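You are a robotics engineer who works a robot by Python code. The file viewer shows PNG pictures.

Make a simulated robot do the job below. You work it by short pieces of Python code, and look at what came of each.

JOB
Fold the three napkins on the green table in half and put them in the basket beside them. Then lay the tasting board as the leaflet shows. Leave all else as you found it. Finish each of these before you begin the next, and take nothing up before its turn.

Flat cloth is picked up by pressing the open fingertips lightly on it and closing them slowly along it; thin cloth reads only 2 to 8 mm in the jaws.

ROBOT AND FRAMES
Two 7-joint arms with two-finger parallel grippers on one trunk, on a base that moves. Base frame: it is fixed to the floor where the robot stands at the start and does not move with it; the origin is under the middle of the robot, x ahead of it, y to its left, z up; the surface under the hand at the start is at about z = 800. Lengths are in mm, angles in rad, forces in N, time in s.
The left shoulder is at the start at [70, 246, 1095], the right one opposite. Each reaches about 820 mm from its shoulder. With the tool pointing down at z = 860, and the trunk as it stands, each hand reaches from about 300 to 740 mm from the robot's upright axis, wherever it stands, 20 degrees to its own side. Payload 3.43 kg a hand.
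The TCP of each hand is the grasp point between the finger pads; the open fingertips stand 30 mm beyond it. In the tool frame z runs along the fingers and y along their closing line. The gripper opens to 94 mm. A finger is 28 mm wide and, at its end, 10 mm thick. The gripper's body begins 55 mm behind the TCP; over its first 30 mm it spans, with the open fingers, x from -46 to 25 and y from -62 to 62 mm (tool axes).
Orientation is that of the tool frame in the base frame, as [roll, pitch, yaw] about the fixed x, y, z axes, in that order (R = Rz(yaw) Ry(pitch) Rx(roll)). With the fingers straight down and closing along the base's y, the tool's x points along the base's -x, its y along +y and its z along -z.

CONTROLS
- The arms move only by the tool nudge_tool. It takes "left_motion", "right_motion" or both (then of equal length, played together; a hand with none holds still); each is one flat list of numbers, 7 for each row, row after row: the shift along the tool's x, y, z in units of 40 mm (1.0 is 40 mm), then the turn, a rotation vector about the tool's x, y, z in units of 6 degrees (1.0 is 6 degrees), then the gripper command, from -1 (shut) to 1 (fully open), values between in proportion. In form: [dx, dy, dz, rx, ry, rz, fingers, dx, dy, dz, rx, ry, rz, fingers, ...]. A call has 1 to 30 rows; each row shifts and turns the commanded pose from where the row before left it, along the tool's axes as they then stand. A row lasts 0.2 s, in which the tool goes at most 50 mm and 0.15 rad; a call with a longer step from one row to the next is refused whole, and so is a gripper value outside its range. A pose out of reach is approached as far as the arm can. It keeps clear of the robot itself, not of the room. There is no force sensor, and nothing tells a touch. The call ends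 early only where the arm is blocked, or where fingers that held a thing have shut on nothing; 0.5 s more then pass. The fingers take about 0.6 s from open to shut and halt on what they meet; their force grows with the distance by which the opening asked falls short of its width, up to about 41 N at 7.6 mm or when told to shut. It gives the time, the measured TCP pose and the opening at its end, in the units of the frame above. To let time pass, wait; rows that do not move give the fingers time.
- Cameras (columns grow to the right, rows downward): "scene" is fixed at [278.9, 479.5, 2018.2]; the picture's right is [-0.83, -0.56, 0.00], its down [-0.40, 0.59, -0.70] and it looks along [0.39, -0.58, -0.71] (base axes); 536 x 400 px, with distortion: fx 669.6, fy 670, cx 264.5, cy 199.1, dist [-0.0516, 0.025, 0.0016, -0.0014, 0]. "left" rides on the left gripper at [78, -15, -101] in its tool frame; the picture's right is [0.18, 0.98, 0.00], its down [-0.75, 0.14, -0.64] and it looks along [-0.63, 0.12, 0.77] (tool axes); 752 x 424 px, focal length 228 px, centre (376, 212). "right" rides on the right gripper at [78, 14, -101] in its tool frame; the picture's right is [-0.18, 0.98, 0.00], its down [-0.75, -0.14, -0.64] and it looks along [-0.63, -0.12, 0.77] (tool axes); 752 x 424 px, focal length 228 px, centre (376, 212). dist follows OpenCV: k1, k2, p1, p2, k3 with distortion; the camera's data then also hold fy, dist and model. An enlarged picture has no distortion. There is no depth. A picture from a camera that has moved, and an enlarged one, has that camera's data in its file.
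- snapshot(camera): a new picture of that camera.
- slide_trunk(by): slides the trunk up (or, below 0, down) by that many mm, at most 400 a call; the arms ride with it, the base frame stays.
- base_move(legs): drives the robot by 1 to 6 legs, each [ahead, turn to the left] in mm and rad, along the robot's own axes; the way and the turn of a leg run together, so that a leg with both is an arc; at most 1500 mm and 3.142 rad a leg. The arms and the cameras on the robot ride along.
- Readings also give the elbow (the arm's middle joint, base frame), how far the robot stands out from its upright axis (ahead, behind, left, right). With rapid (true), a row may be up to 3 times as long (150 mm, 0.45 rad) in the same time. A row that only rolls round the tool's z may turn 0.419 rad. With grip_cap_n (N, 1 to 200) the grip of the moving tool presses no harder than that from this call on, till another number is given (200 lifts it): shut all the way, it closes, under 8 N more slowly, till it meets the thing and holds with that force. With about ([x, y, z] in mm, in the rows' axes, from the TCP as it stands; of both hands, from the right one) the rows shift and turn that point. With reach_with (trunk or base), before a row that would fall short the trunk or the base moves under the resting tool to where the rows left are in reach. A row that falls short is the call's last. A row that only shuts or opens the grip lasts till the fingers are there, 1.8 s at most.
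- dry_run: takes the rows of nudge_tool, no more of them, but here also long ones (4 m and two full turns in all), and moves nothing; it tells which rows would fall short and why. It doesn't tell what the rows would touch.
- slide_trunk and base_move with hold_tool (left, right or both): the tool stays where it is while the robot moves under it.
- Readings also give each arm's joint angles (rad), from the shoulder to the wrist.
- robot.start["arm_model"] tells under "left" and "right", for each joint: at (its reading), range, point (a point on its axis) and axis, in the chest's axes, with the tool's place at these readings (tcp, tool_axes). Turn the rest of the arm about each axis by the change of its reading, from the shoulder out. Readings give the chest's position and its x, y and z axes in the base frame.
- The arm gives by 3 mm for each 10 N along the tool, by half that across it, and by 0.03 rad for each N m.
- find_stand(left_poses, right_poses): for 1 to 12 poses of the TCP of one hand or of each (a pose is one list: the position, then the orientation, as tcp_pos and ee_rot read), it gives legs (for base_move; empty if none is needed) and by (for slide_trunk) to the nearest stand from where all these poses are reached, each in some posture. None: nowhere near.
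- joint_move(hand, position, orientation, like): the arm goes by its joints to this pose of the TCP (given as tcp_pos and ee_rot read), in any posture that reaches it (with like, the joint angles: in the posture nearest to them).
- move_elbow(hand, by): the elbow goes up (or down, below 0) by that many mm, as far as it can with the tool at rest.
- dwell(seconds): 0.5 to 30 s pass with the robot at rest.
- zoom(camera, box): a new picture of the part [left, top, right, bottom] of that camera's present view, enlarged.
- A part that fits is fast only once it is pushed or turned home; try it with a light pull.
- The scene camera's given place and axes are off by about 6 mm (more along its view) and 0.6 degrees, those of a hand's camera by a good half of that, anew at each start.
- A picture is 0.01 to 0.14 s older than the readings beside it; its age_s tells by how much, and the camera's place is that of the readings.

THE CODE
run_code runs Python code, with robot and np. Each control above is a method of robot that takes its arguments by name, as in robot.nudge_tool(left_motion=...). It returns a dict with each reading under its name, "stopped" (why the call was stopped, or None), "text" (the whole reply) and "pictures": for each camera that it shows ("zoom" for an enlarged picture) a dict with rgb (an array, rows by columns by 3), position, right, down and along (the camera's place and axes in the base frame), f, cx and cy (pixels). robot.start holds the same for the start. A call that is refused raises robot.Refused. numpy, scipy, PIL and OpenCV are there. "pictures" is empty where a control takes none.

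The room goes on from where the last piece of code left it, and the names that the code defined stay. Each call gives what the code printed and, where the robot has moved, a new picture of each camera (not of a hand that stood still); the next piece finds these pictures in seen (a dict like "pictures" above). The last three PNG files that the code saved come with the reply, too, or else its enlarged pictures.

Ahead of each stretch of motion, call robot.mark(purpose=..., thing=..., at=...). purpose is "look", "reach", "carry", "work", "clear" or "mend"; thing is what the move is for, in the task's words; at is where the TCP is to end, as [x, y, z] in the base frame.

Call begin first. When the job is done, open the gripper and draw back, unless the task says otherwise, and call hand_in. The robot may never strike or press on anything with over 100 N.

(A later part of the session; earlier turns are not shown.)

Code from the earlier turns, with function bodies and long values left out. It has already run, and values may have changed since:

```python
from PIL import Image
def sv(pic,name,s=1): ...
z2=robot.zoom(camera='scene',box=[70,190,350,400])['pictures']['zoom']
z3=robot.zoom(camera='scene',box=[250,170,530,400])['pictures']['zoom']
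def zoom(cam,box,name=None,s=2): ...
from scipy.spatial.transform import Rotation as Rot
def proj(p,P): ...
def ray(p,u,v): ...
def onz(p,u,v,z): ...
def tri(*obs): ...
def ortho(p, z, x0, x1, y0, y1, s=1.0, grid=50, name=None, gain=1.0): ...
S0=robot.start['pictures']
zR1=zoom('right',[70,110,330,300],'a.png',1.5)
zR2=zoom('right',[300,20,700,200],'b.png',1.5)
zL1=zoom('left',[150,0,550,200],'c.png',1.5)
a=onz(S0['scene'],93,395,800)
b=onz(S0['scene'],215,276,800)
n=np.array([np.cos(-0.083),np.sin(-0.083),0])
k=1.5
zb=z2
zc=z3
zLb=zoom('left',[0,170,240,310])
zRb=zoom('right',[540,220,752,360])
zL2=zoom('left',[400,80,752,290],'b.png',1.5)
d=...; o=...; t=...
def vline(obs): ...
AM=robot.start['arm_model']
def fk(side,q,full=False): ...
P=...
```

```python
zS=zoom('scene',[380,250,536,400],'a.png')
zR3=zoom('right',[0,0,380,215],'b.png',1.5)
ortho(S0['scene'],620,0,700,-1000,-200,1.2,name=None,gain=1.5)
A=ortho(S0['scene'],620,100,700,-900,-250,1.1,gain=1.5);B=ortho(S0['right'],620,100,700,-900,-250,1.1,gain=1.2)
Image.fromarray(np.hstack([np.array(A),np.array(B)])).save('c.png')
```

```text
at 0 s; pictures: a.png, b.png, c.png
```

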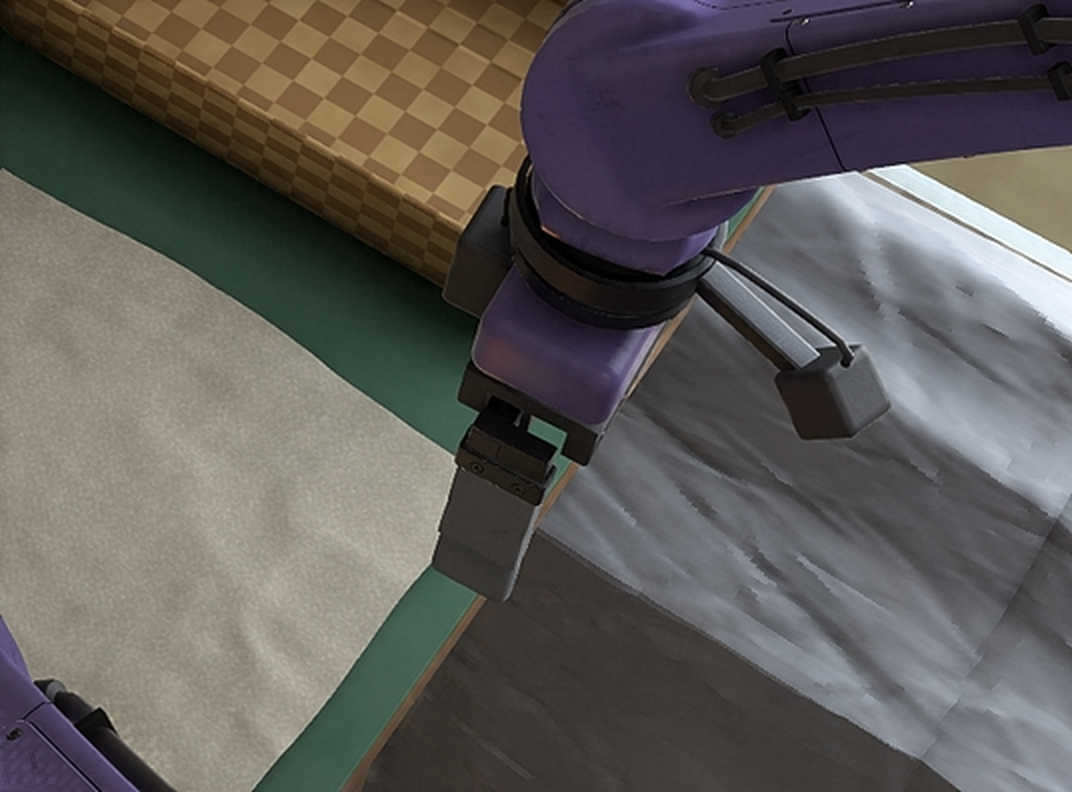

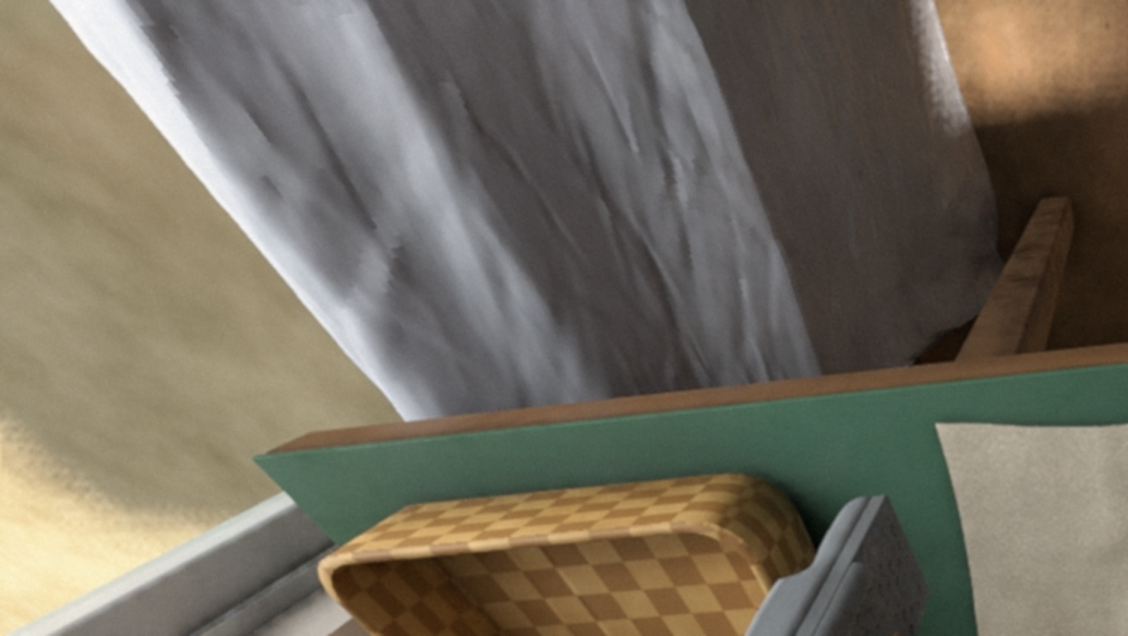

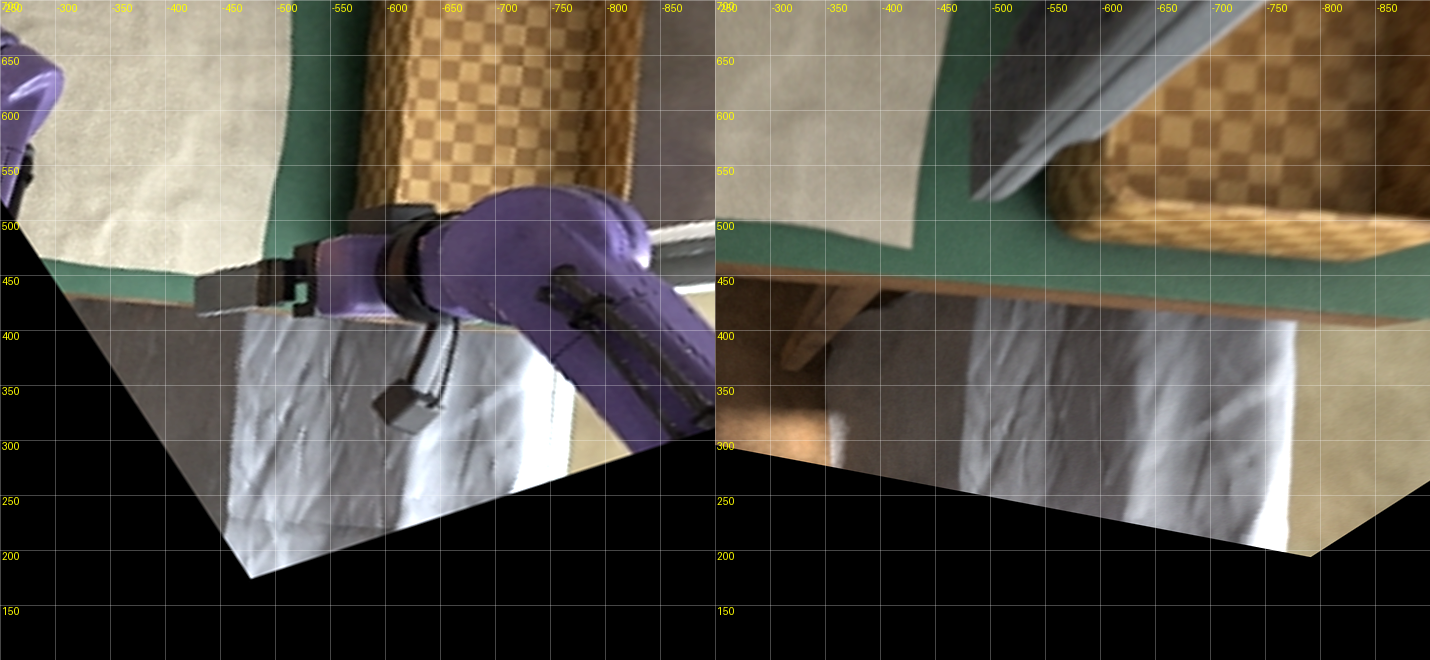

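```python
from scipy.spatial.transform import Slerp
D=np.deg2rad
R0=np.diag([-1.,1,-1])
def ori(psi,alpha,beta=0):
    return (Rot.from_euler('z',D(psi))*Rot.from_euler('x',D(beta))*Rot.from_euler('y',-D(alpha))).as_matrix()@R0
ST=dict(robot.start)
def pose(s,st=None):
    st=st or ST
    return np.array(st[s+'_tcp_pos'],float),Rot.from_euler('xyz',st[s+'_ee_rot']).as_matrix()
GAP={'left':94.,'right':94.}
def gcmd(g): return float(np.clip(g/47-1,-1,1))
def rows_of(start,seq):
    P,R=start;out=[]
    for P2,R2,g in seq:
        out+=list(R.T@(P2-P)/40)+list(Rot.from_matrix(R.T@R2).as_rotvec()/D(6))+[gcmd(g)]
        P,R=P2,R2
    return [float(x) for x in out]
def ease(n):
    t=np.arange(1,n+1)/n
    return 0.5*t+0.5*(3*t*t-2*t**3)
def lin(A,B,n,g0,g1,e=True):
    sl=Slerp([0,1],Rot.from_matrix([A[1],B[1]]))
    ts=ease(n) if e else np.arange(1,n+1)/n
    return [(A[0]+(B[0]-A[0])*t,sl(min(t,1)).as_matrix(),g0+(g1-g0)*t) for t in ts]
def show(r):
    for s in ('left','right'):
        print(s,r[s+'_tcp_pos'],r[s+'_ee_rot'],'gap',r[s+'_finger_gap'],'elbow',r[s+'_elbow'],'q',r[s+'_joint angles'])
    print('t',r['time'],'base',r['robot x, y, heading'],'chest',r['chest position'],r['chest axes'][2],'out',r['stands out'],'stopped',r['stopped'])
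PICS=[('start',k_,p_) for k_,p_ in S0.items()]
# orange napkin
def pinch_poses(c,psi,ztip,alpha=20,half=95,beta=0):
    u=np.array([np.cos(D(psi)),np.sin(D(psi)),0]);R=ori(psi,alpha,beta)
    c=np.array([c[0],c[1],ztip],float)
    off=-R@np.array([8,0,30.])   # from the fingertip's lower corner to the TCP
    return (c+half*u+off,R),(c-half*u+off,R)
L,Rr=pinch_poses((573,22),84.5,801+60)
print(L[0],Rr[0])
sl=lin(pose('left'),L,14,94,64);sr=lin(pose('right'),Rr,14,94,64)
d=robot.dry_run(left_motion=rows_of(pose('left'),sl),right_motion=rows_of(pose('right'),sr))
print(d['text']);print(d.keys())
```

```text
[581.84243552 113.83220403 891.92693977] [563.63174254 -75.29307366 891.92693977]
every row is in reach
dict_keys(['stopped', 'text', 'every row is in reach', 'pictures'])
at 0 s; pictures: scene
```

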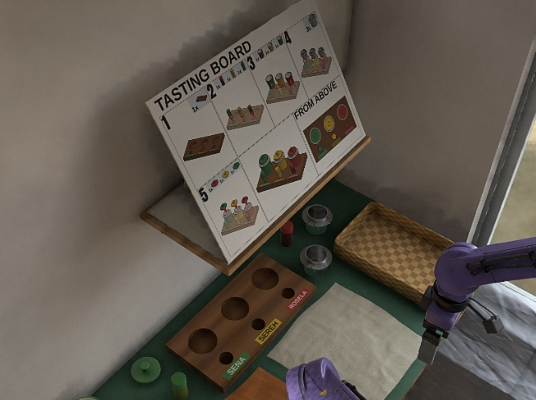

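```python
def tobase(Pz,b,cur=None):
    cur=cur if cur is not None else ST['robot x, y, heading']
    Rb=Rot.from_euler('z',cur[2]-b[2]).as_matrix()
    return (Rb@(Pz[0]-np.array([b[0],b[1],0]))+np.array([cur[0],cur[1],0]),Rb@Pz[1])
def dry(seqL=None,seqR=None):
    kw={}
    if seqL: kw['left_motion']=rows_of(pose('left'),[(p[0],p[1],40) for p in seqL])
    if seqR: kw['right_motion']=rows_of(pose('right'),[(p[0],p[1],40) for p in seqR])
    try: return robot.dry_run(**kw)['text']
    except robot.Refused as e: return 'REFUSED '+str(e)
up=pinch_poses((520,0),84.5,960)
for b in [(150,-100,D(-55)),(150,-100,D(-48)),(120,-80,D(-55)),(100,-60,D(-55)),(60,-40,D(-50))]:
    A=pinch_poses((552,-590),-5,920);B=pinch_poses((560,-500),-5,815,beta=-20)
    print(b,dry([L,up[0],tobase(A[0],b),tobase(B[0],b)],[Rr,up[1],tobase(A[1],b),tobase(B[1],b)]))
for b in [(150,-100,D(20)),(120,-80,D(20))]:
    A=pinch_poses((595,299),84,801)
    print('blue',b,dry([L,tobase(A[0],b)],[Rr,tobase(A[1],b)]))
for b in [(150,-100,D(-55)),(120,-80,D(-55))]:
    A=pinch_poses((550,-254),-6,801)
    print('white',b,dry([L,tobase(A[0],b)],[Rr,tobase(A[1],b)]))
```

```text
(150, -100, np.float64(-0.9599310885968813)) right hand would fall short: row 4 (row 4: the arm would meet the robot's body; short by 103.0 mm and 0.244 rad; another posture of the arm reaches the last pose; with reach_with the robot looks for a place from which the rows are in reach)
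(150, -100, np.float64(-0.8377580409572782)) left hand would fall short: row 3 (row 3: the arm is stretched; short by 12.0 mm and 0.035 rad; another posture of the arm reaches the last pose; with reach_with the robot looks for a place from which the rows are in reach)
right hand would fall short: row 4 (row 4: the arm would meet the robot's body; short by 83.0 mm and 0.209 rad; another posture of the arm reaches the last pose; with reach_with the robot looks for a place from which the rows are in reach)
(120, -80, np.float64(-0.9599310885968813)) left hand would fall short: row 3 (row 3: the arm is stretched; short by 9.0 mm and 0.017 rad; another posture of the arm reaches the last pose; with reach_with the robot looks for a place from which the rows are in reach)
right hand would fall short: row 4 (row 4: the arm would meet the robot's body; short by 104.0 mm and 0.244 rad; the last pose is in reach with the trunk moved by 150.0 mm; with reach_with the robot looks for a place from which the rows are in reach)
(100, -60, np.float64(-0.9599310885968813)) left hand would fall short: row 3 (row 3: the arm is stretched; short by 44.0 mm and 0.105 rad; another posture of the arm reaches the last pose; with reach_with the robot looks for a place from which the rows are in reach)
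right hand would fall short: row 4 (row 4: the arm would meet the robot's body; short by 98.0 mm and 0.244 rad; the last pose is in reach with the trunk moved by -400.0 mm; with reach_with the robot looks for a place from which the rows are in reach)
(60, -40, np.float64(-0.8726646259971648)) left hand would fall short: row 3, 4 (row 3: the arm is stretched; short by 112.0 mm and 0.279 rad; another posture of the arm reaches the last pose; with reach_with the robot looks for a place from which the rows are in reach)
right hand would fall short: row 4 (row 4: the arm would meet the robot's body; short by 73.0 mm and 0.175 rad; the last pose is in reach with the trunk moved by -350.0 mm; with reach_with the robot looks for a place from which the rows are in reach)
blue (150, -100, np.float64(0.3490658503988659)) right hand would fall short: row 2 (row 2: the arm would meet the robot's body; short by 43.0 mm and 0.07 rad; no clear posture reaches the last pose from here; it does with the base 100.0 mm ahead and 0.0 to the left and the trunk moved by 150.0; it does with the tool turned by [-0.209, -0.436, -0.175] rad about the base axes; with reach_with the robot looks for a place from which the rows are in reach)
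blue (120, -80, np.float64(0.3490658503988659)) right hand would fall short: row 2 (row 2: the arm would meet the robot's body; short by 19.0 mm and 0.035 rad; the last pose is in reach with the trunk moved by -400.0 mm; with reach_with the robot looks for a place from which the rows are in reach)
white (150, -100, np.float64(-0.9599310885968813)) right hand would fall short: row 2 (row 2: the arm would meet the robot's body; short by 184.0 mm and 0.297 rad; another posture of the arm reaches the last pose; with reach_with the robot looks for a place from which the rows are in reach)
white (120, -80, np.float64(-0.9599310885968813)) right hand would fall short: row 2 (row 2: the arm would meet the robot's body; short by 174.0 mm and 0.297 rad; another posture of the arm reaches the last pose; with reach_with the robot looks for a place from which the rows are in reach)
at 0 s; pictures: scene
```

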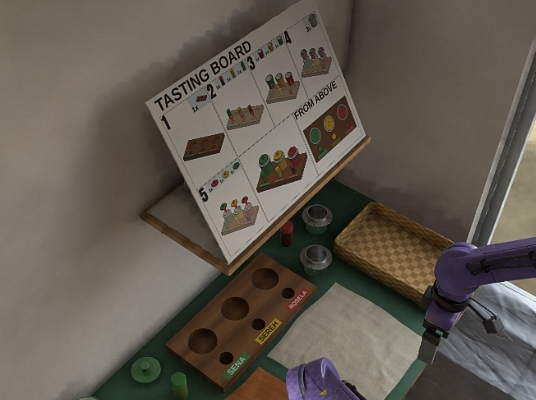

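```python
CMD={'left':pose('left'),'right':pose('right')}
def upd(r,tag=None):
    global ST
    ST=r
    for k_,p_ in r.get('pictures',{}).items(): PICS.append((tag or r['time'],k_,p_))
def run(sl=None,sr=None,start='meas',quiet=False,**kw):
    for s,q in (('left',sl),('right',sr)):
        if q:
            kw[s+'_motion']=rows_of(pose(s) if start=='meas' else CMD[s],q)
    r=robot.nudge_tool(**kw);upd(r)
    for s,q in (('left',sl),('right',sr)):
        if q:
            CMD[s]=(q[-1][0],q[-1][1]);GAP[s]=q[-1][2]
            P,R=pose(s)
            if not quiet: print(s,'at',P,'err',(P-CMD[s][0]).round(1),'rot err deg',np.rad2deg(Rot.from_matrix(R@CMD[s][1].T).as_rotvec()).round(2),'gap',r[s+'_finger_gap'],'elbow',r[s+'_elbow'])
    if r['stopped'] : print('STOPPED',r['stopped'])
    return r
def mark(p,t,at): robot.mark(purpose=p,thing=t,at=[float(x) for x in at])
L,Rr=pinch_poses((573,22),84.5,801+45)
mark('reach','orange napkin',pinch_poses((573,22),84.5,801)[0][0])
r=run(lin(pose('left'),L,14,94,64),lin(pose('right'),Rr,14,94,64));show(r);print(r['pictures'].keys())
```

```text
left at [580.9 115.4 875.1] err [-0.9  1.6 -1.8] rot err deg [-0.12  0.03 -0.12] gap 64.1 elbow [315.0, 177.0, 1236.0]
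right at [562.5 -73.5 875.8] err [-1.1  1.8 -1.1] rot err deg [0.14 0.29 0.1 ] gap 64.1 elbow [323.0, -272.0, 1237.0]
left [580.9, 115.4, 875.1] [-3.142, 0.347, -1.669] gap 64.1 elbow [315.0, 177.0, 1236.0] q [2.194, -0.215, 0.257, 1.288, -0.148, -1.201, 2.41]
right [562.5, -73.5, 875.8] [3.136, 0.351, -1.667] gap 64.1 elbow [323.0, -272.0, 1237.0] q [2.171, 0.143, 0.536, 1.457, -0.073, -0.852, -0.848]
t 4.3 base [-1.2, -3.1, 0.003] chest [0.2, -23.3, 1097.5] [0.0002, -0.0213, 0.9998] out [630.0, 270.0, 310.0, 370.0] stopped None
dict_keys([])
at 4 s; pictures: scene, right, left
```

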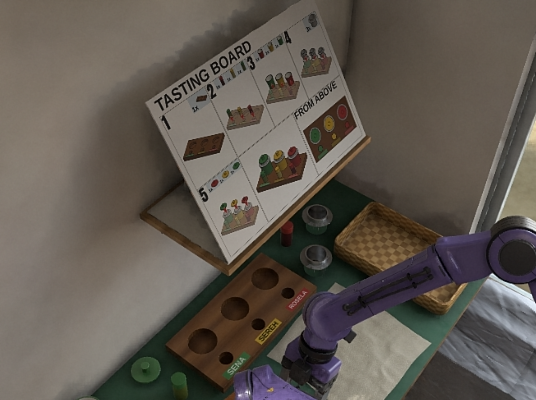

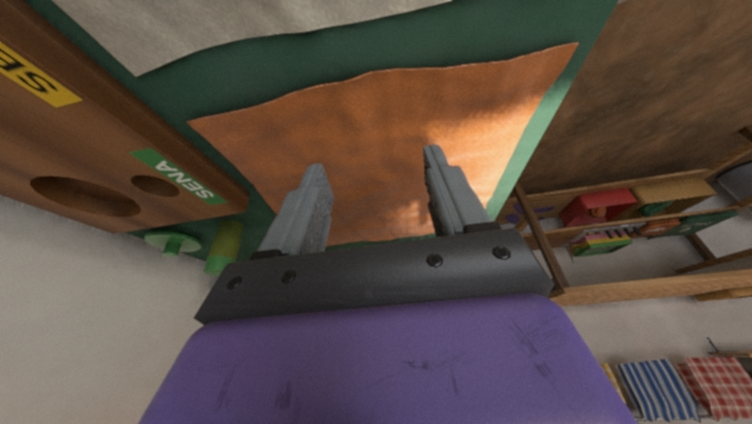

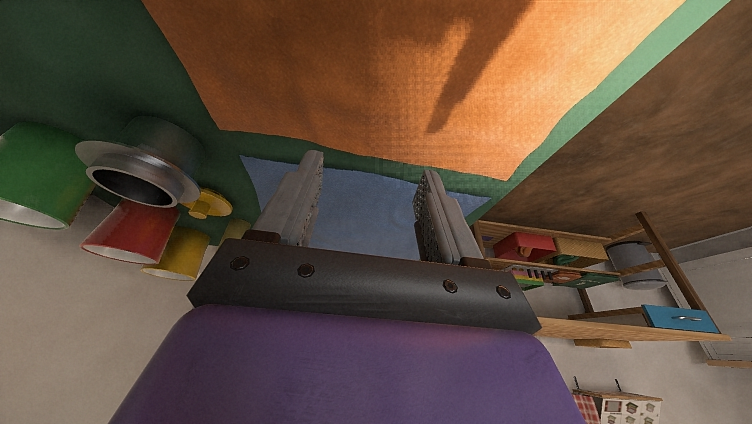

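```python
S1=dict(seen)
for k_,p_ in S1.items(): PICS.append(('s1',k_,p_))
A=ortho(S1['left'],802,400,950,-250,450,1.4,gain=1.2,name='a.png');B=ortho(S1['right'],802,400,950,-250,450,1.4,gain=1.2,name='b.png')
zL3=zoom('left',[0,100,300,290],'c.png',1.5)
print('orange near-right',tri((zR2,751/k,334/k),(zL1,268/k,117/k),(S1['right'],578,43)))
print('orange near-left',tri((zL1,926/k,328/k),(S1['left'],508,180)))
print('orange far-left',tri((zRb,668/k,157/k),(S1['left'],219,129),(zL2,65/k,528/k)))
print('blue far-right',tri((zRb,755/k,140/k),(S1['left'],240,155),(zL2,114/k,530/k)))
print('far-right',onz(S1['right'],187,122,802))
```

```text
orange near-right (array([434.62877389, -87.45324824, 803.05867595]), [2.9, 2.5, 1.7])
orange near-left (array([460.4780022 , 159.32447797, 805.03369218]), [2.1, 2.1])
orange far-left (array([707.60165862, 134.54478098, 803.02650495]), [3.0, 3.3, 1.9])
blue far-right (array([704.79898707, 163.84636748, 801.77068685]), [3.4, 3.2, 1.9])
far-right [ 682.28094689 -111.19920383  802.        ]
at 4 s; pictures: a.png, b.png, c.png
```

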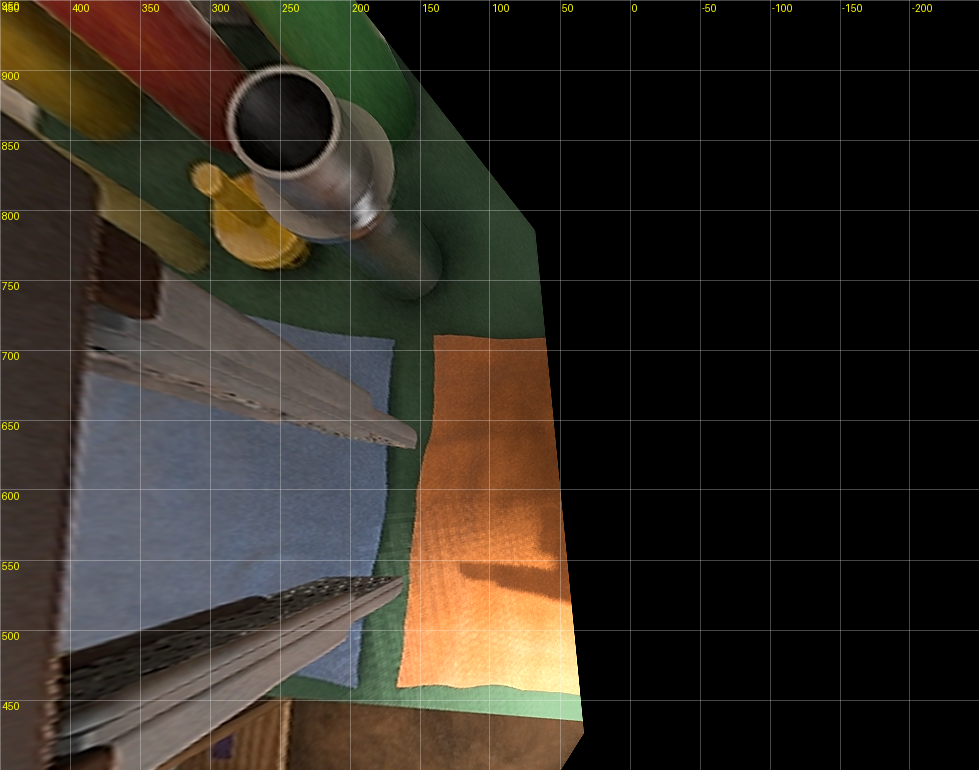

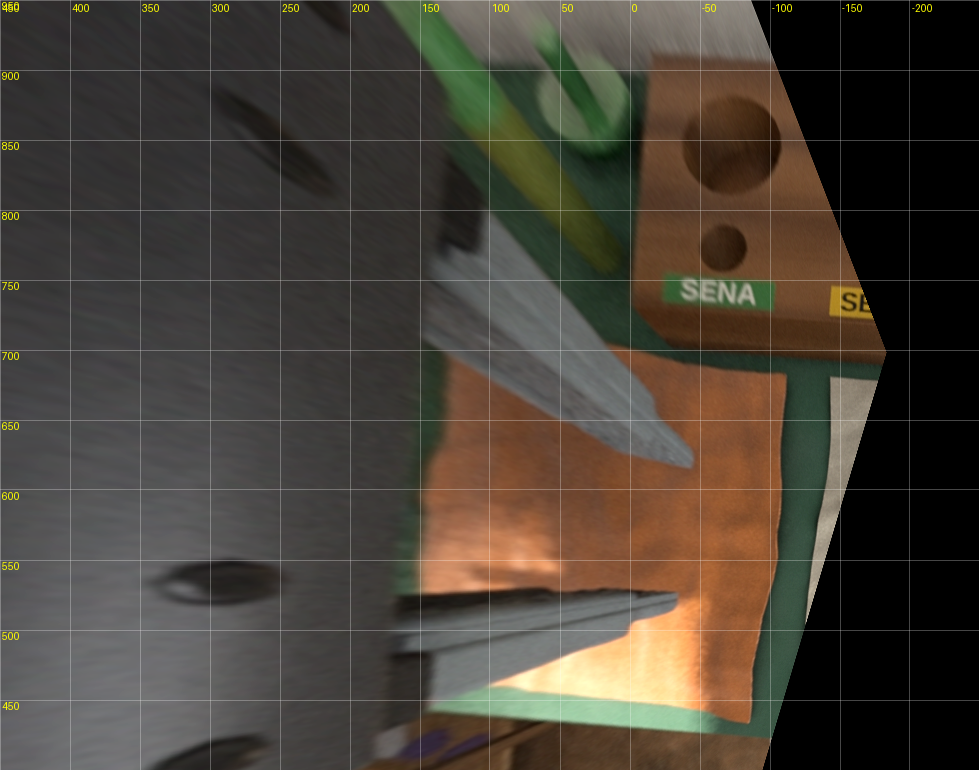

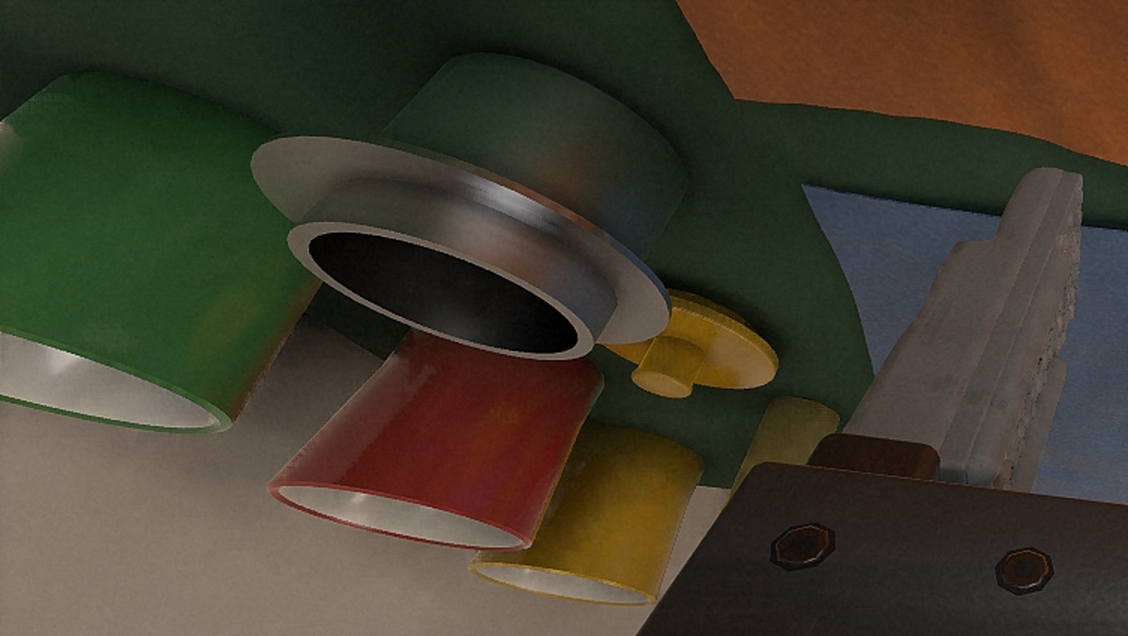

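```python
L,Rr=pinch_poses((571.5,24),84.1,802)
def two(A,B,n,g): return lin(pose('left'),A,n,GAP['left'],g),lin(pose('right'),B,n,GAP['right'],g)
r=run(*two(L,Rr,5,64))
print(L[0],Rr[0])
```

```text
left at [580.5 115.5 833.7] err [-0.5 -0.3  0.8] rot err deg [-0.13 -0.07  0.36] gap 64.1 elbow [329.0, 182.0, 1210.0]
right at [561.4 -73.6 834.1] err [-0.1 -0.4  1.2] rot err deg [-0.18 -0.   -0.02] gap 64.1 elbow [334.0, -267.0, 1216.0]
[580.98332456 115.7682348  832.92693977] [561.45274257 -73.22530045 832.92693977]
at 6 s; pictures: scene, right, left
```

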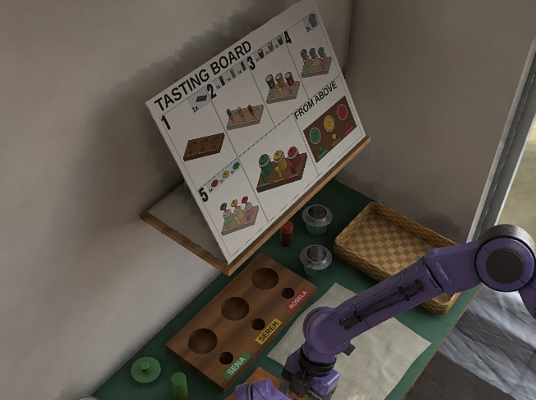

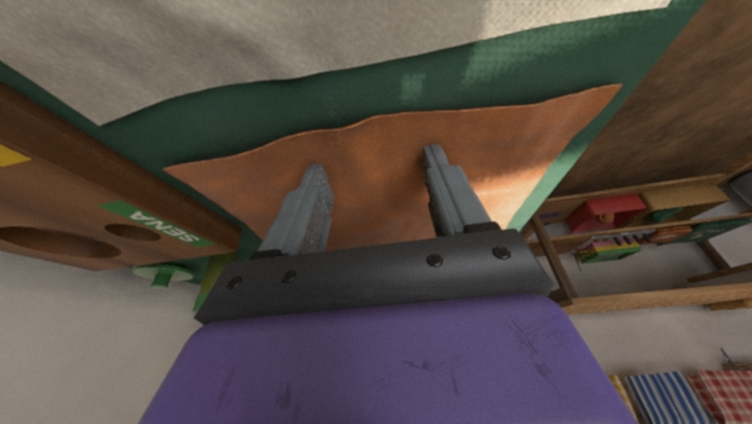

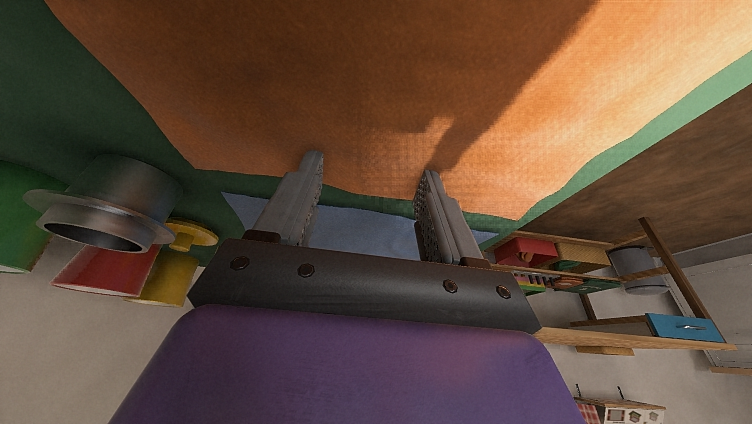

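```python
for k_,p_ in seen.items(): PICS.append(('s2',k_,p_))
def shift(s,d,n=1,g=None,src='cmd'):
    A=CMD[s] if src=='cmd' else pose(s)
    return lin(A,(A[0]+np.array(d,float),A[1]),n,GAP[s],GAP[s] if g is None else g)
mark('work','orange napkin',L[0])
r=run(shift('left',[0,0,-2.5]),shift('right',[0,0,-2.5]),start='cmd')
```

```text
left at [580.6 115.5 833.6] err [-0.4 -0.3  3.2] rot err deg [-0.13 -0.07  0.36] gap 64.1 elbow [330.0, 182.0, 1209.0]
right at [561.3 -73.7 834. ] err [-0.2 -0.5  3.6] rot err deg [-0.13 -0.07 -0.1 ] gap 63.8 elbow [334.0, -267.0, 1215.0]
at 6 s; pictures: scene
```

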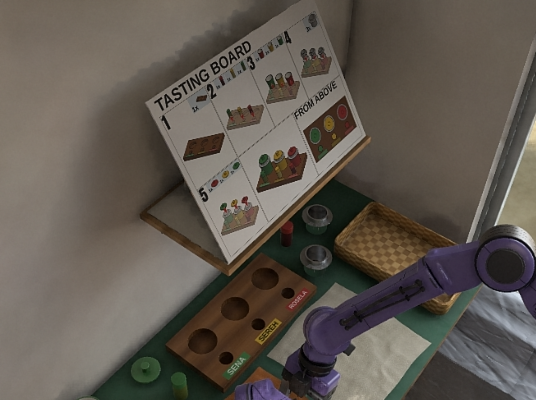

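```python
def closing(s,n=8,dz=0):
    A=CMD[s];return lin(A,(A[0]+[0,0,dz],A[1]),n,GAP[s],0,e=False)
r=run(closing('left'),closing('right'),start='cmd')
```

```text
left at [579.5 115.2 833.6] err [-1.5 -0.6  3.2] rot err deg [-0.15 -0.29  0.28] gap 2.0 elbow [329.0, 181.0, 1210.0]
right at [560.3 -73.4 834.1] err [-1.2 -0.2  3.7] rot err deg [-0.22 -0.44 -0.07] gap 6.4 elbow [334.0, -266.0, 1216.0]
at 14 s; pictures: scene, right, left
```

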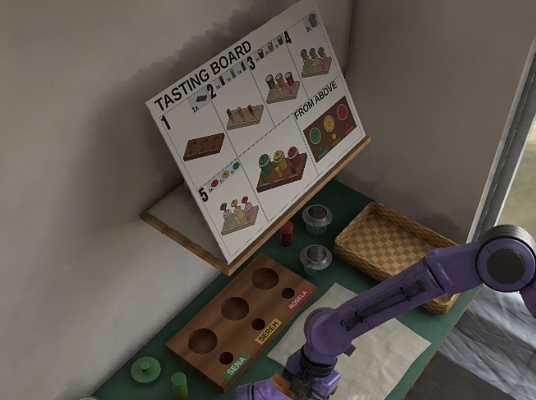

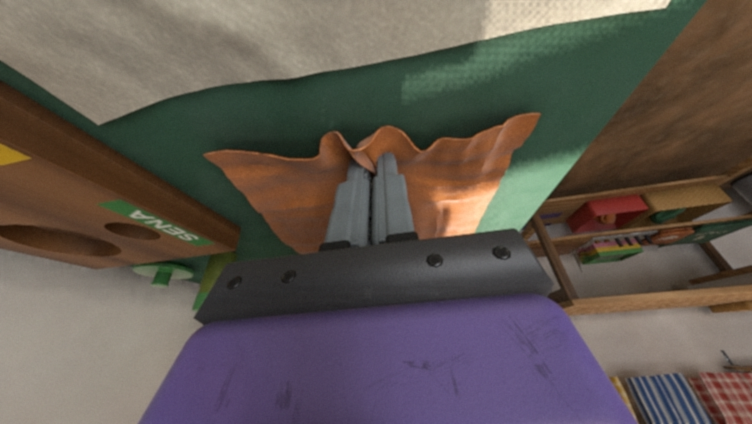

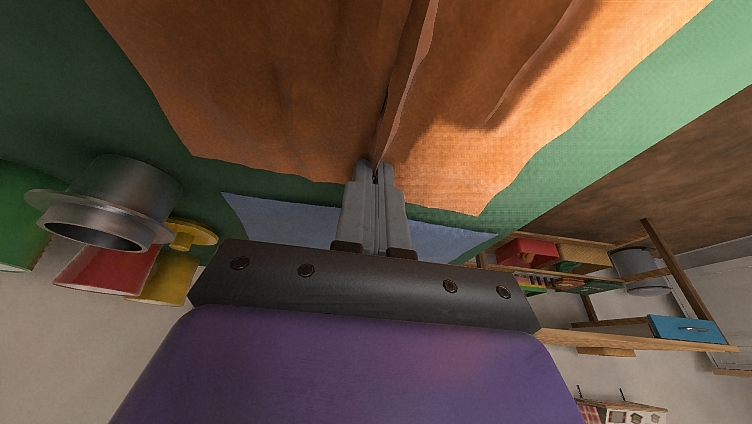

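```python
S3=dict(seen)
print([onz(S3['right'],*q,803).round() for q in [(204,154),(540,113)]],[onz(S3['left'],*q,803).round() for q in [(192,155),(479,215)]])
zoom('right',[280,90,480,210],'a.png',1.4);zoom('left',[280,90,480,210],'b.png',1.4)
```

```text
[array([ 649., -113.,  803.]), array([468., -81., 803.])] [array([702., 125., 803.]), array([493., 163., 803.])]
at 14 s; pictures: a.png, b.png
```

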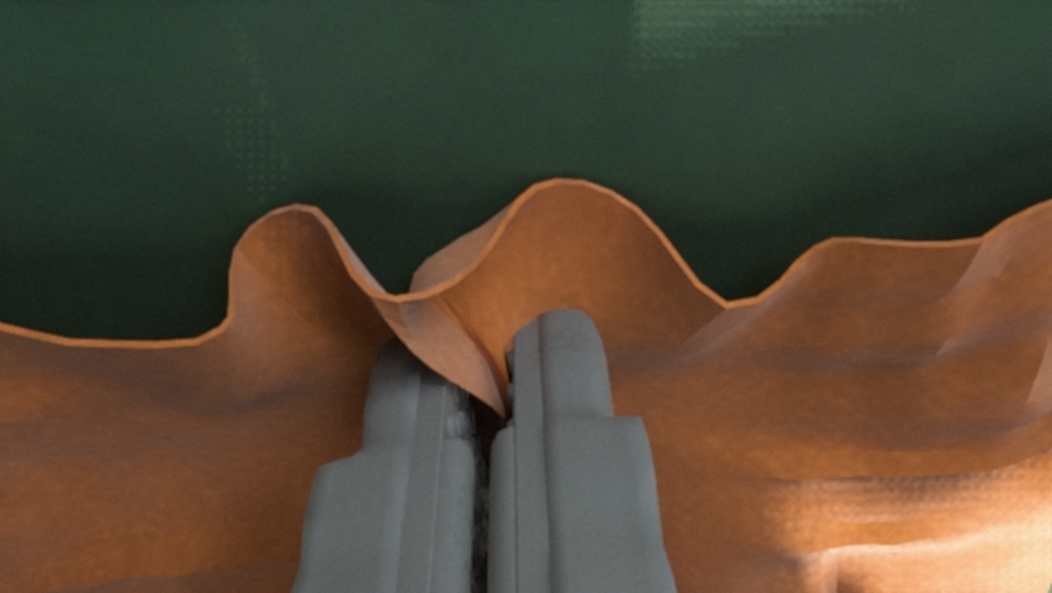

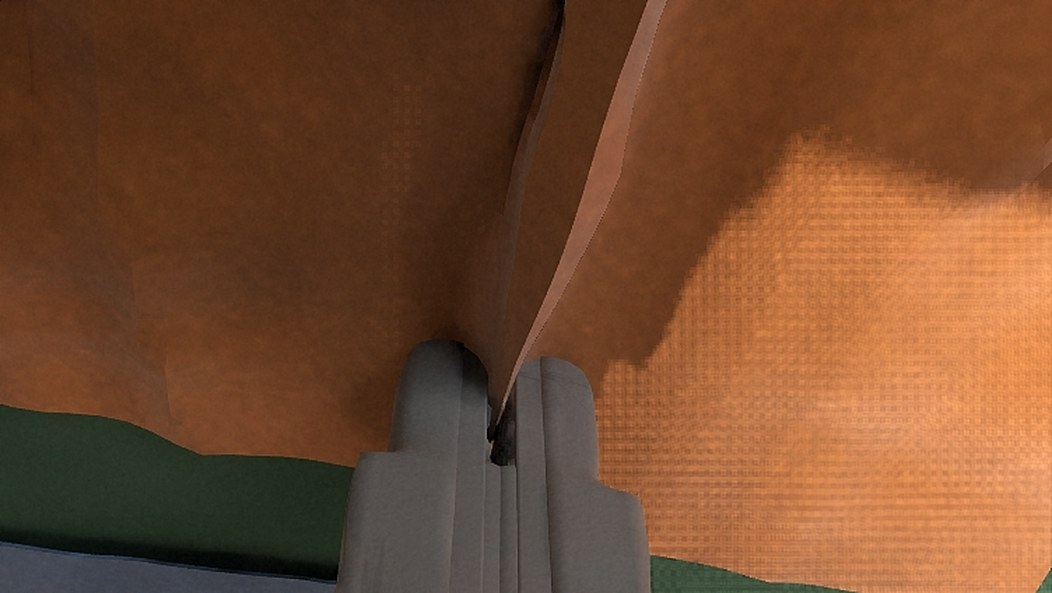

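```python
mark('mend','orange napkin',L[0])
ux=np.array([np.cos(D(-5.9)),np.sin(D(-5.9)),0])
Pc,Rc=CMD['left']
seq=[(Pc+ux*3+[0,0,5],Rc,8),(Pc+ux*10+[0,0,7],Rc,22),(Pc+ux*15+[0,0,6],Rc,32),(Pc+ux*15+[0,0,0],Rc,32),(Pc+ux*15+[0,0,-0.5],Rc,32)]
r=run(seq,None,start='cmd')
p=robot.snapshot(camera='left')['pictures']['left']
print([onz(p,*q,803).round() for q in [(192,155),(479,215)]])
ortho(p,803,420,780,0,250,2.5,gain=1.2,name='a.png');
```

```text
left at [594.7 114.3 833.6] err [-1.2  0.1  3.7] rot err deg [-0.04 -0.35  0.26] gap 31.9 elbow [334.0, 180.0, 1197.0]
[array([718., 124., 803.]), array([508., 162., 803.])]
at 15 s; pictures: scene, left, a.png
```

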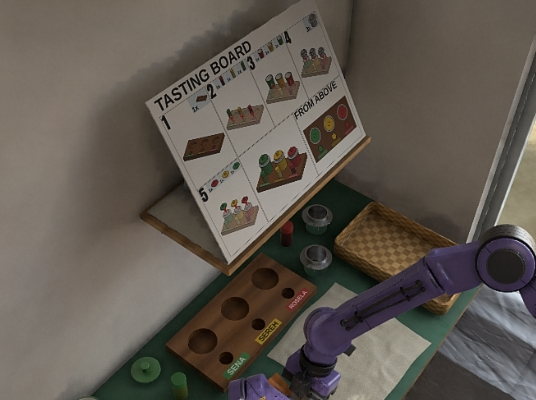

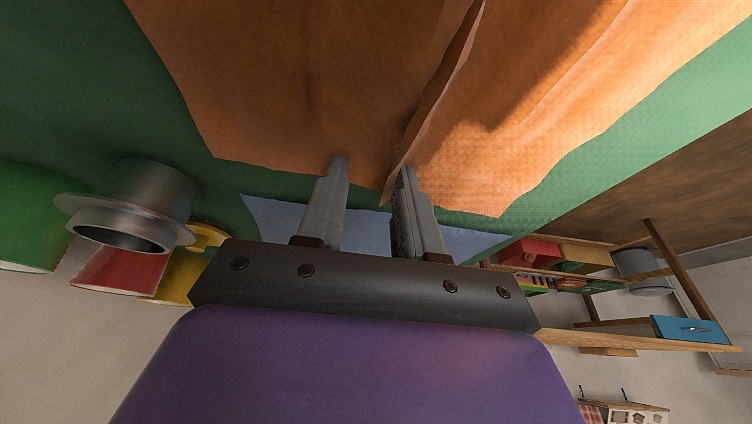

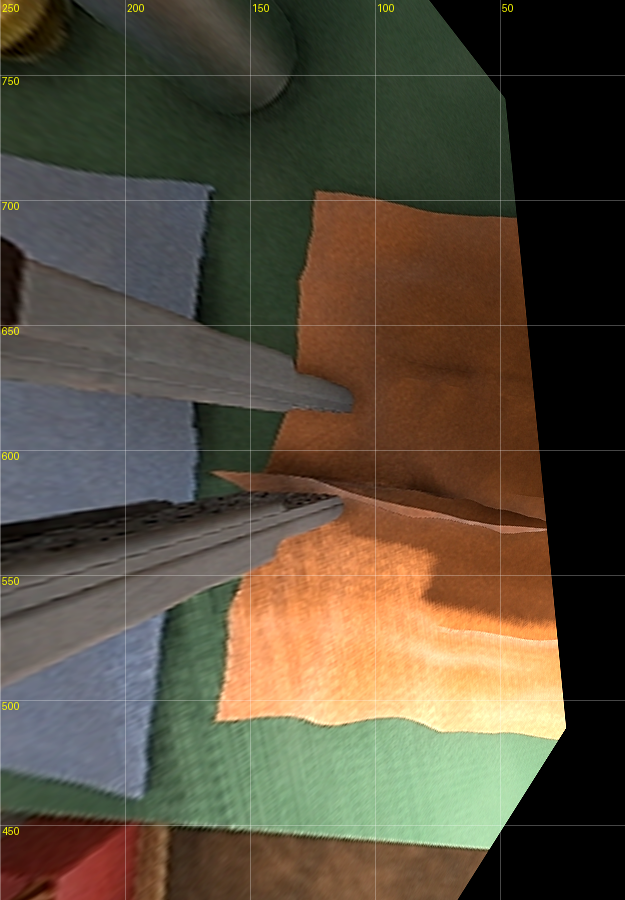

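```python
seq=lin(CMD['left'],(Pc+[0,0,-0.5],Rc),6,32,0,e=False)
r=run(seq,None,start='cmd')
p=robot.snapshot(camera='left')['pictures']['left']
ortho(p,803,420,780,0,250,2.5,gain=1.2,name='a.png');
```

```text
left at [581.9 115.4 833.6] err [ 0.9 -0.4  3.7] rot err deg [-0.06 -0.57  0.18] gap 2.6 elbow [329.0, 179.0, 1210.0]
at 17 s; pictures: scene, left, a.png
```

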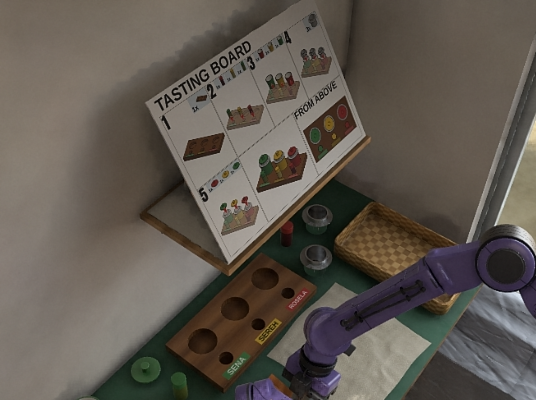

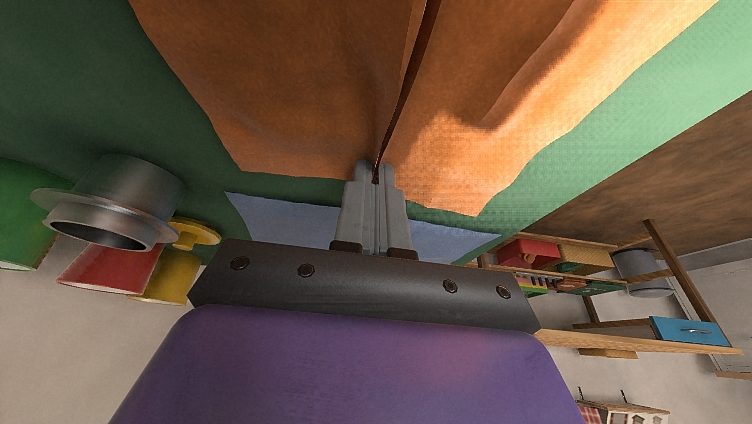

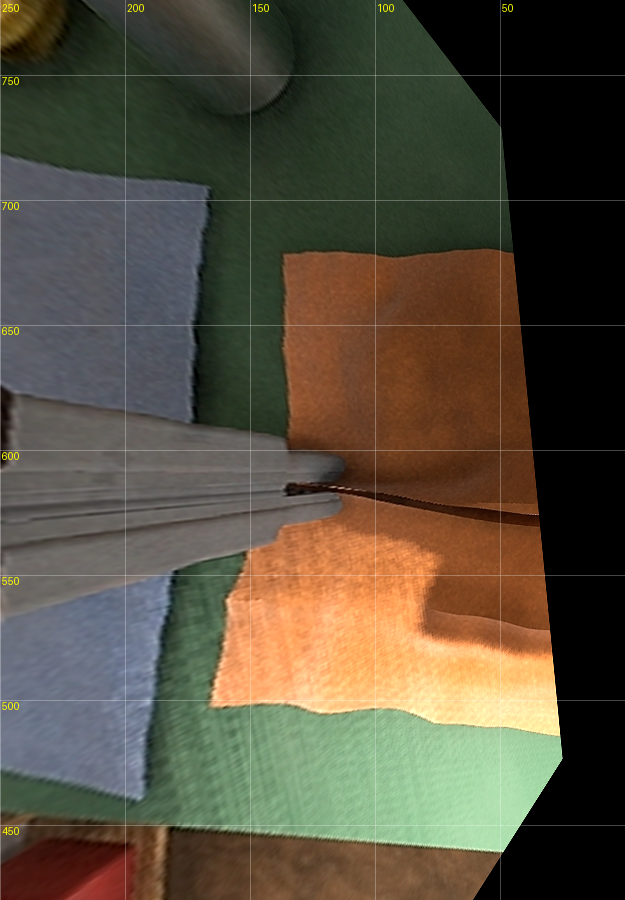

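```python
from scipy.interpolate import CubicSpline,PchipInterpolator
def nap_path(keys,n,g0=0,g1=None,half=95):
    # keys: rows of (x,y,ztip,psi,alpha,beta); smooth path through them
    K=np.array(keys,float);w=np.array([1,1,1,3,3,3.])
    s=np.r_[0,np.cumsum(np.linalg.norm(np.diff(K,axis=0)*w,axis=1))];s/=s[-1]
    f=PchipInterpolator(s,K,axis=0);sl=[];sr=[]
    g1=g0 if g1 is None else g1
    for t in ease(n):
        x,y,z,psi,al,be=f(min(t,1));A,B=pinch_poses((x,y),psi,z,al,half,be);g=g0+(g1-g0)*t
        sl.append((A[0],A[1],g));sr.append((B[0],B[1],g))
    return sl,sr
sl,sr=nap_path([(571.5,24,799.5,84.1,20,0),(568,24,885,84.1,20,0),(520,10,965,80,20,0)],10)
mark('work','orange napkin',sl[-1][0])
r=run(sl,sr,start='cmd');print(r['left_finger_gap'],r['right_finger_gap'])
```

```text
left at [535.6 100.7 995.1] err [-0.4 -0.2 -0.8] rot err deg [-0.04 -0.19  0.35] gap 2.6 elbow [255.0, 203.0, 1315.0]
right at [502.5 -86.  995. ] err [-0.5  0.3 -0.9] rot err deg [-0.04 -0.19  0.23] gap 2.3 elbow [244.0, -299.0, 1322.0]
2.6 2.3
at 19 s; pictures: scene, right, left
```

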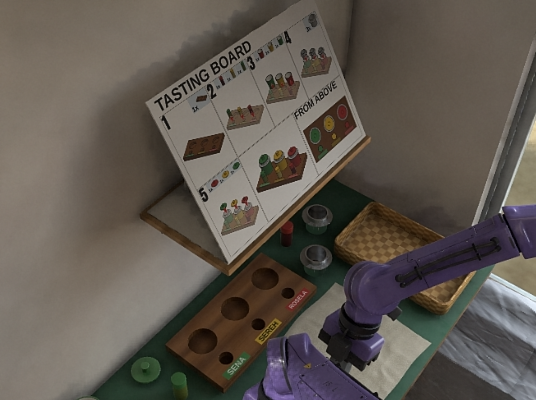

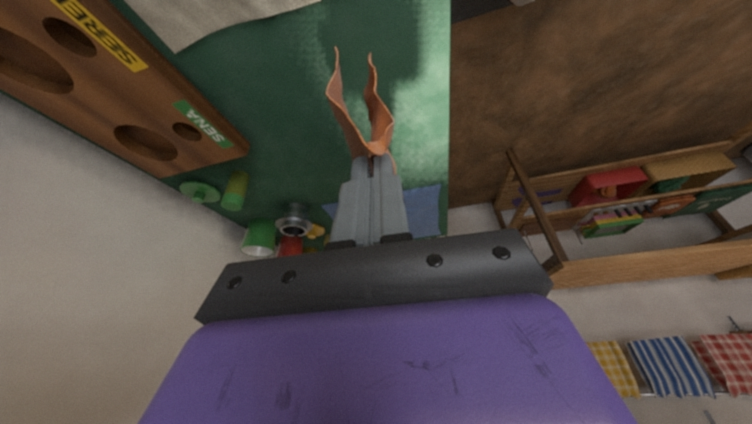

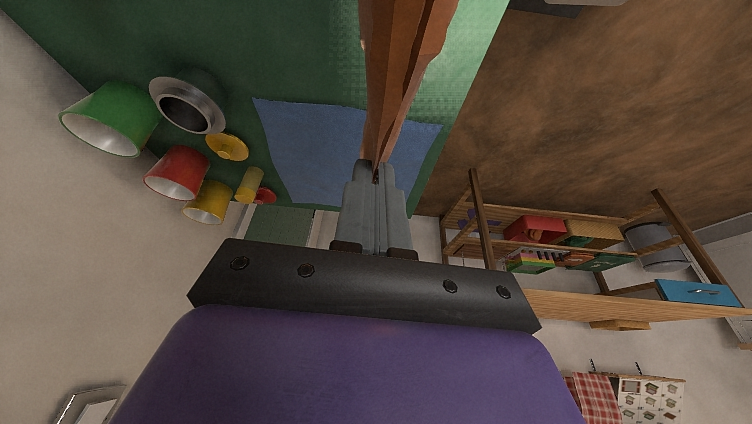

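```python
S4=dict(seen)
for k_,p_ in seen.items(): PICS.append(('s4',k_,p_))
zB=zoom('left',[490,0,690,60],'a.png',1.5)
zB2=zoom('right',[440,0,600,60],'b.png',1.5)
zL4=zoom('left',[40,55,340,235],'c.png',1.5)
for z in (0,100,200,300):
    print(z,[onz(S4['left'],u,v,z).round() for u,v in [(547,2),(585,4),(620,5),(628,0)]],onz(S4['right'],517,3,z).round())
```

```text
0 [array([  9., 302.,   0.]), array([-121.,  303.,    0.]), array([-238.,  303.,    0.]), array([-252.,  289.,    0.])] [ 32. 326.   0.]
100 [array([ 58., 272., 100.]), array([-59., 274., 100.]), array([-165.,  273.,  100.]), array([-178.,  261.,  100.])] [ 73. 277. 100.]
200 [array([108., 243., 200.]), array([  2., 245., 200.]), array([-93., 244., 200.]), array([-104.,  233.,  200.])] [114. 229. 200.]
300 [array([157., 214., 300.]), array([ 64., 215., 300.]), array([-20., 215., 300.]), array([-31., 205., 300.])] [155. 180. 300.]
at 20 s; pictures: a.png, b.png, c.png
```

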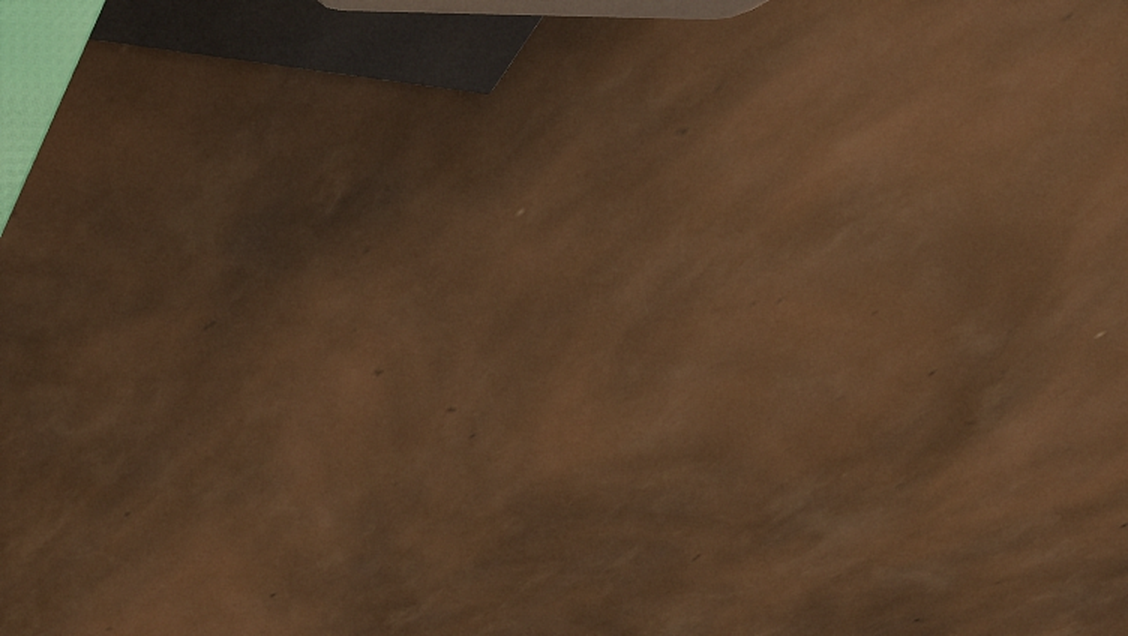

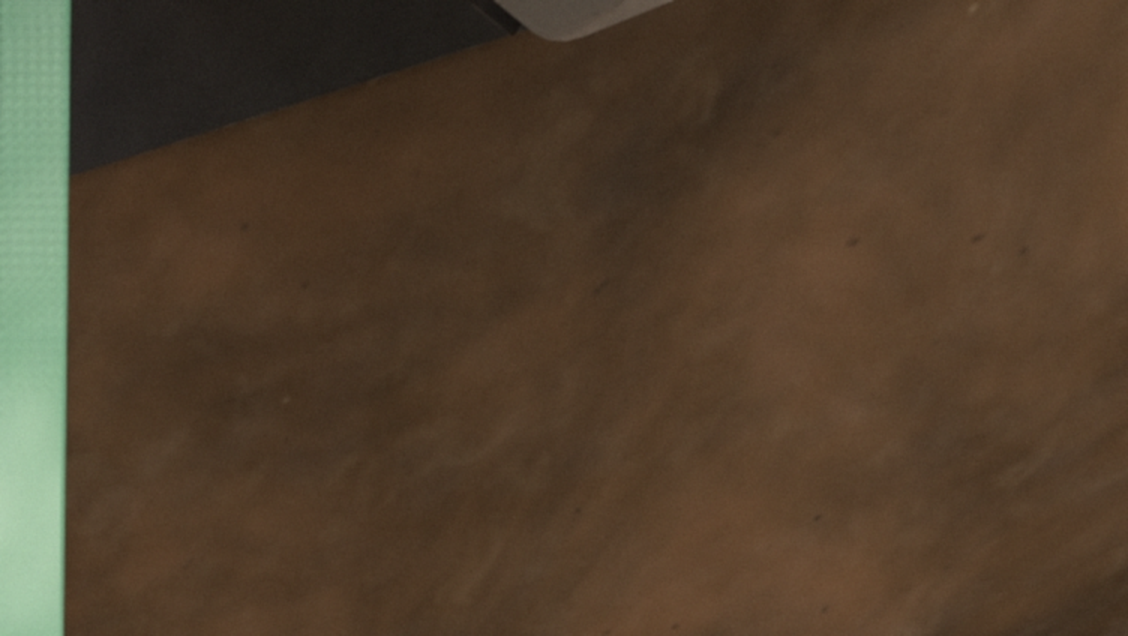

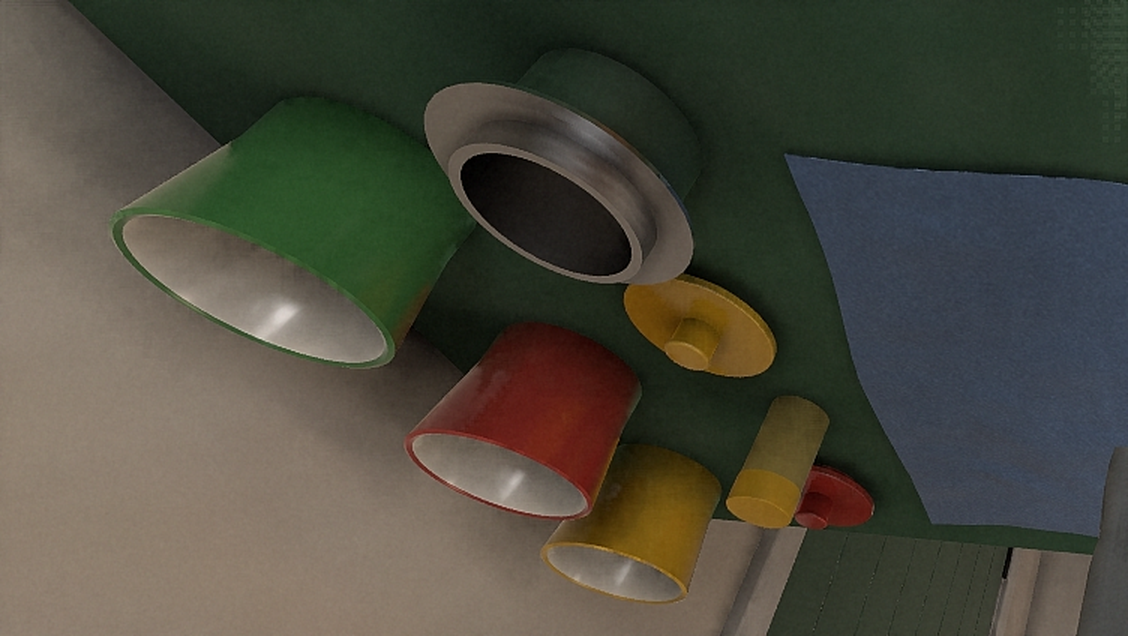

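```python
mark('carry','orange napkin',pinch_poses((558,-500),-5,815,beta=-20)[0][0])
r=robot.base_move(legs=[[36,0],[124,-0.995]]);upd(r);show(r)
```

```text
left [521.6, -450.5, 995.0] [-3.14, 0.349, -2.738] gap 2.6 elbow [435.0, -158.0, 1320.0] q [2.576, -0.152, 0.456, 1.527, -0.103, -1.4, 2.492]
right [347.5, -525.9, 994.9] [-3.14, 0.342, -2.737] gap 2.3 elbow [1.0, -423.0, 1327.0] q [2.632, 0.304, 0.508, 1.84, -0.017, -0.922, -0.688]
t 24.3 base [146.4, -59.0, -0.995] chest [150.8, -69.7, 1097.0] [0.0074, -0.012, 0.9999] out [580.0, 270.0, 310.0, 390.0] stopped None
at 24 s; pictures: scene, right, left
```

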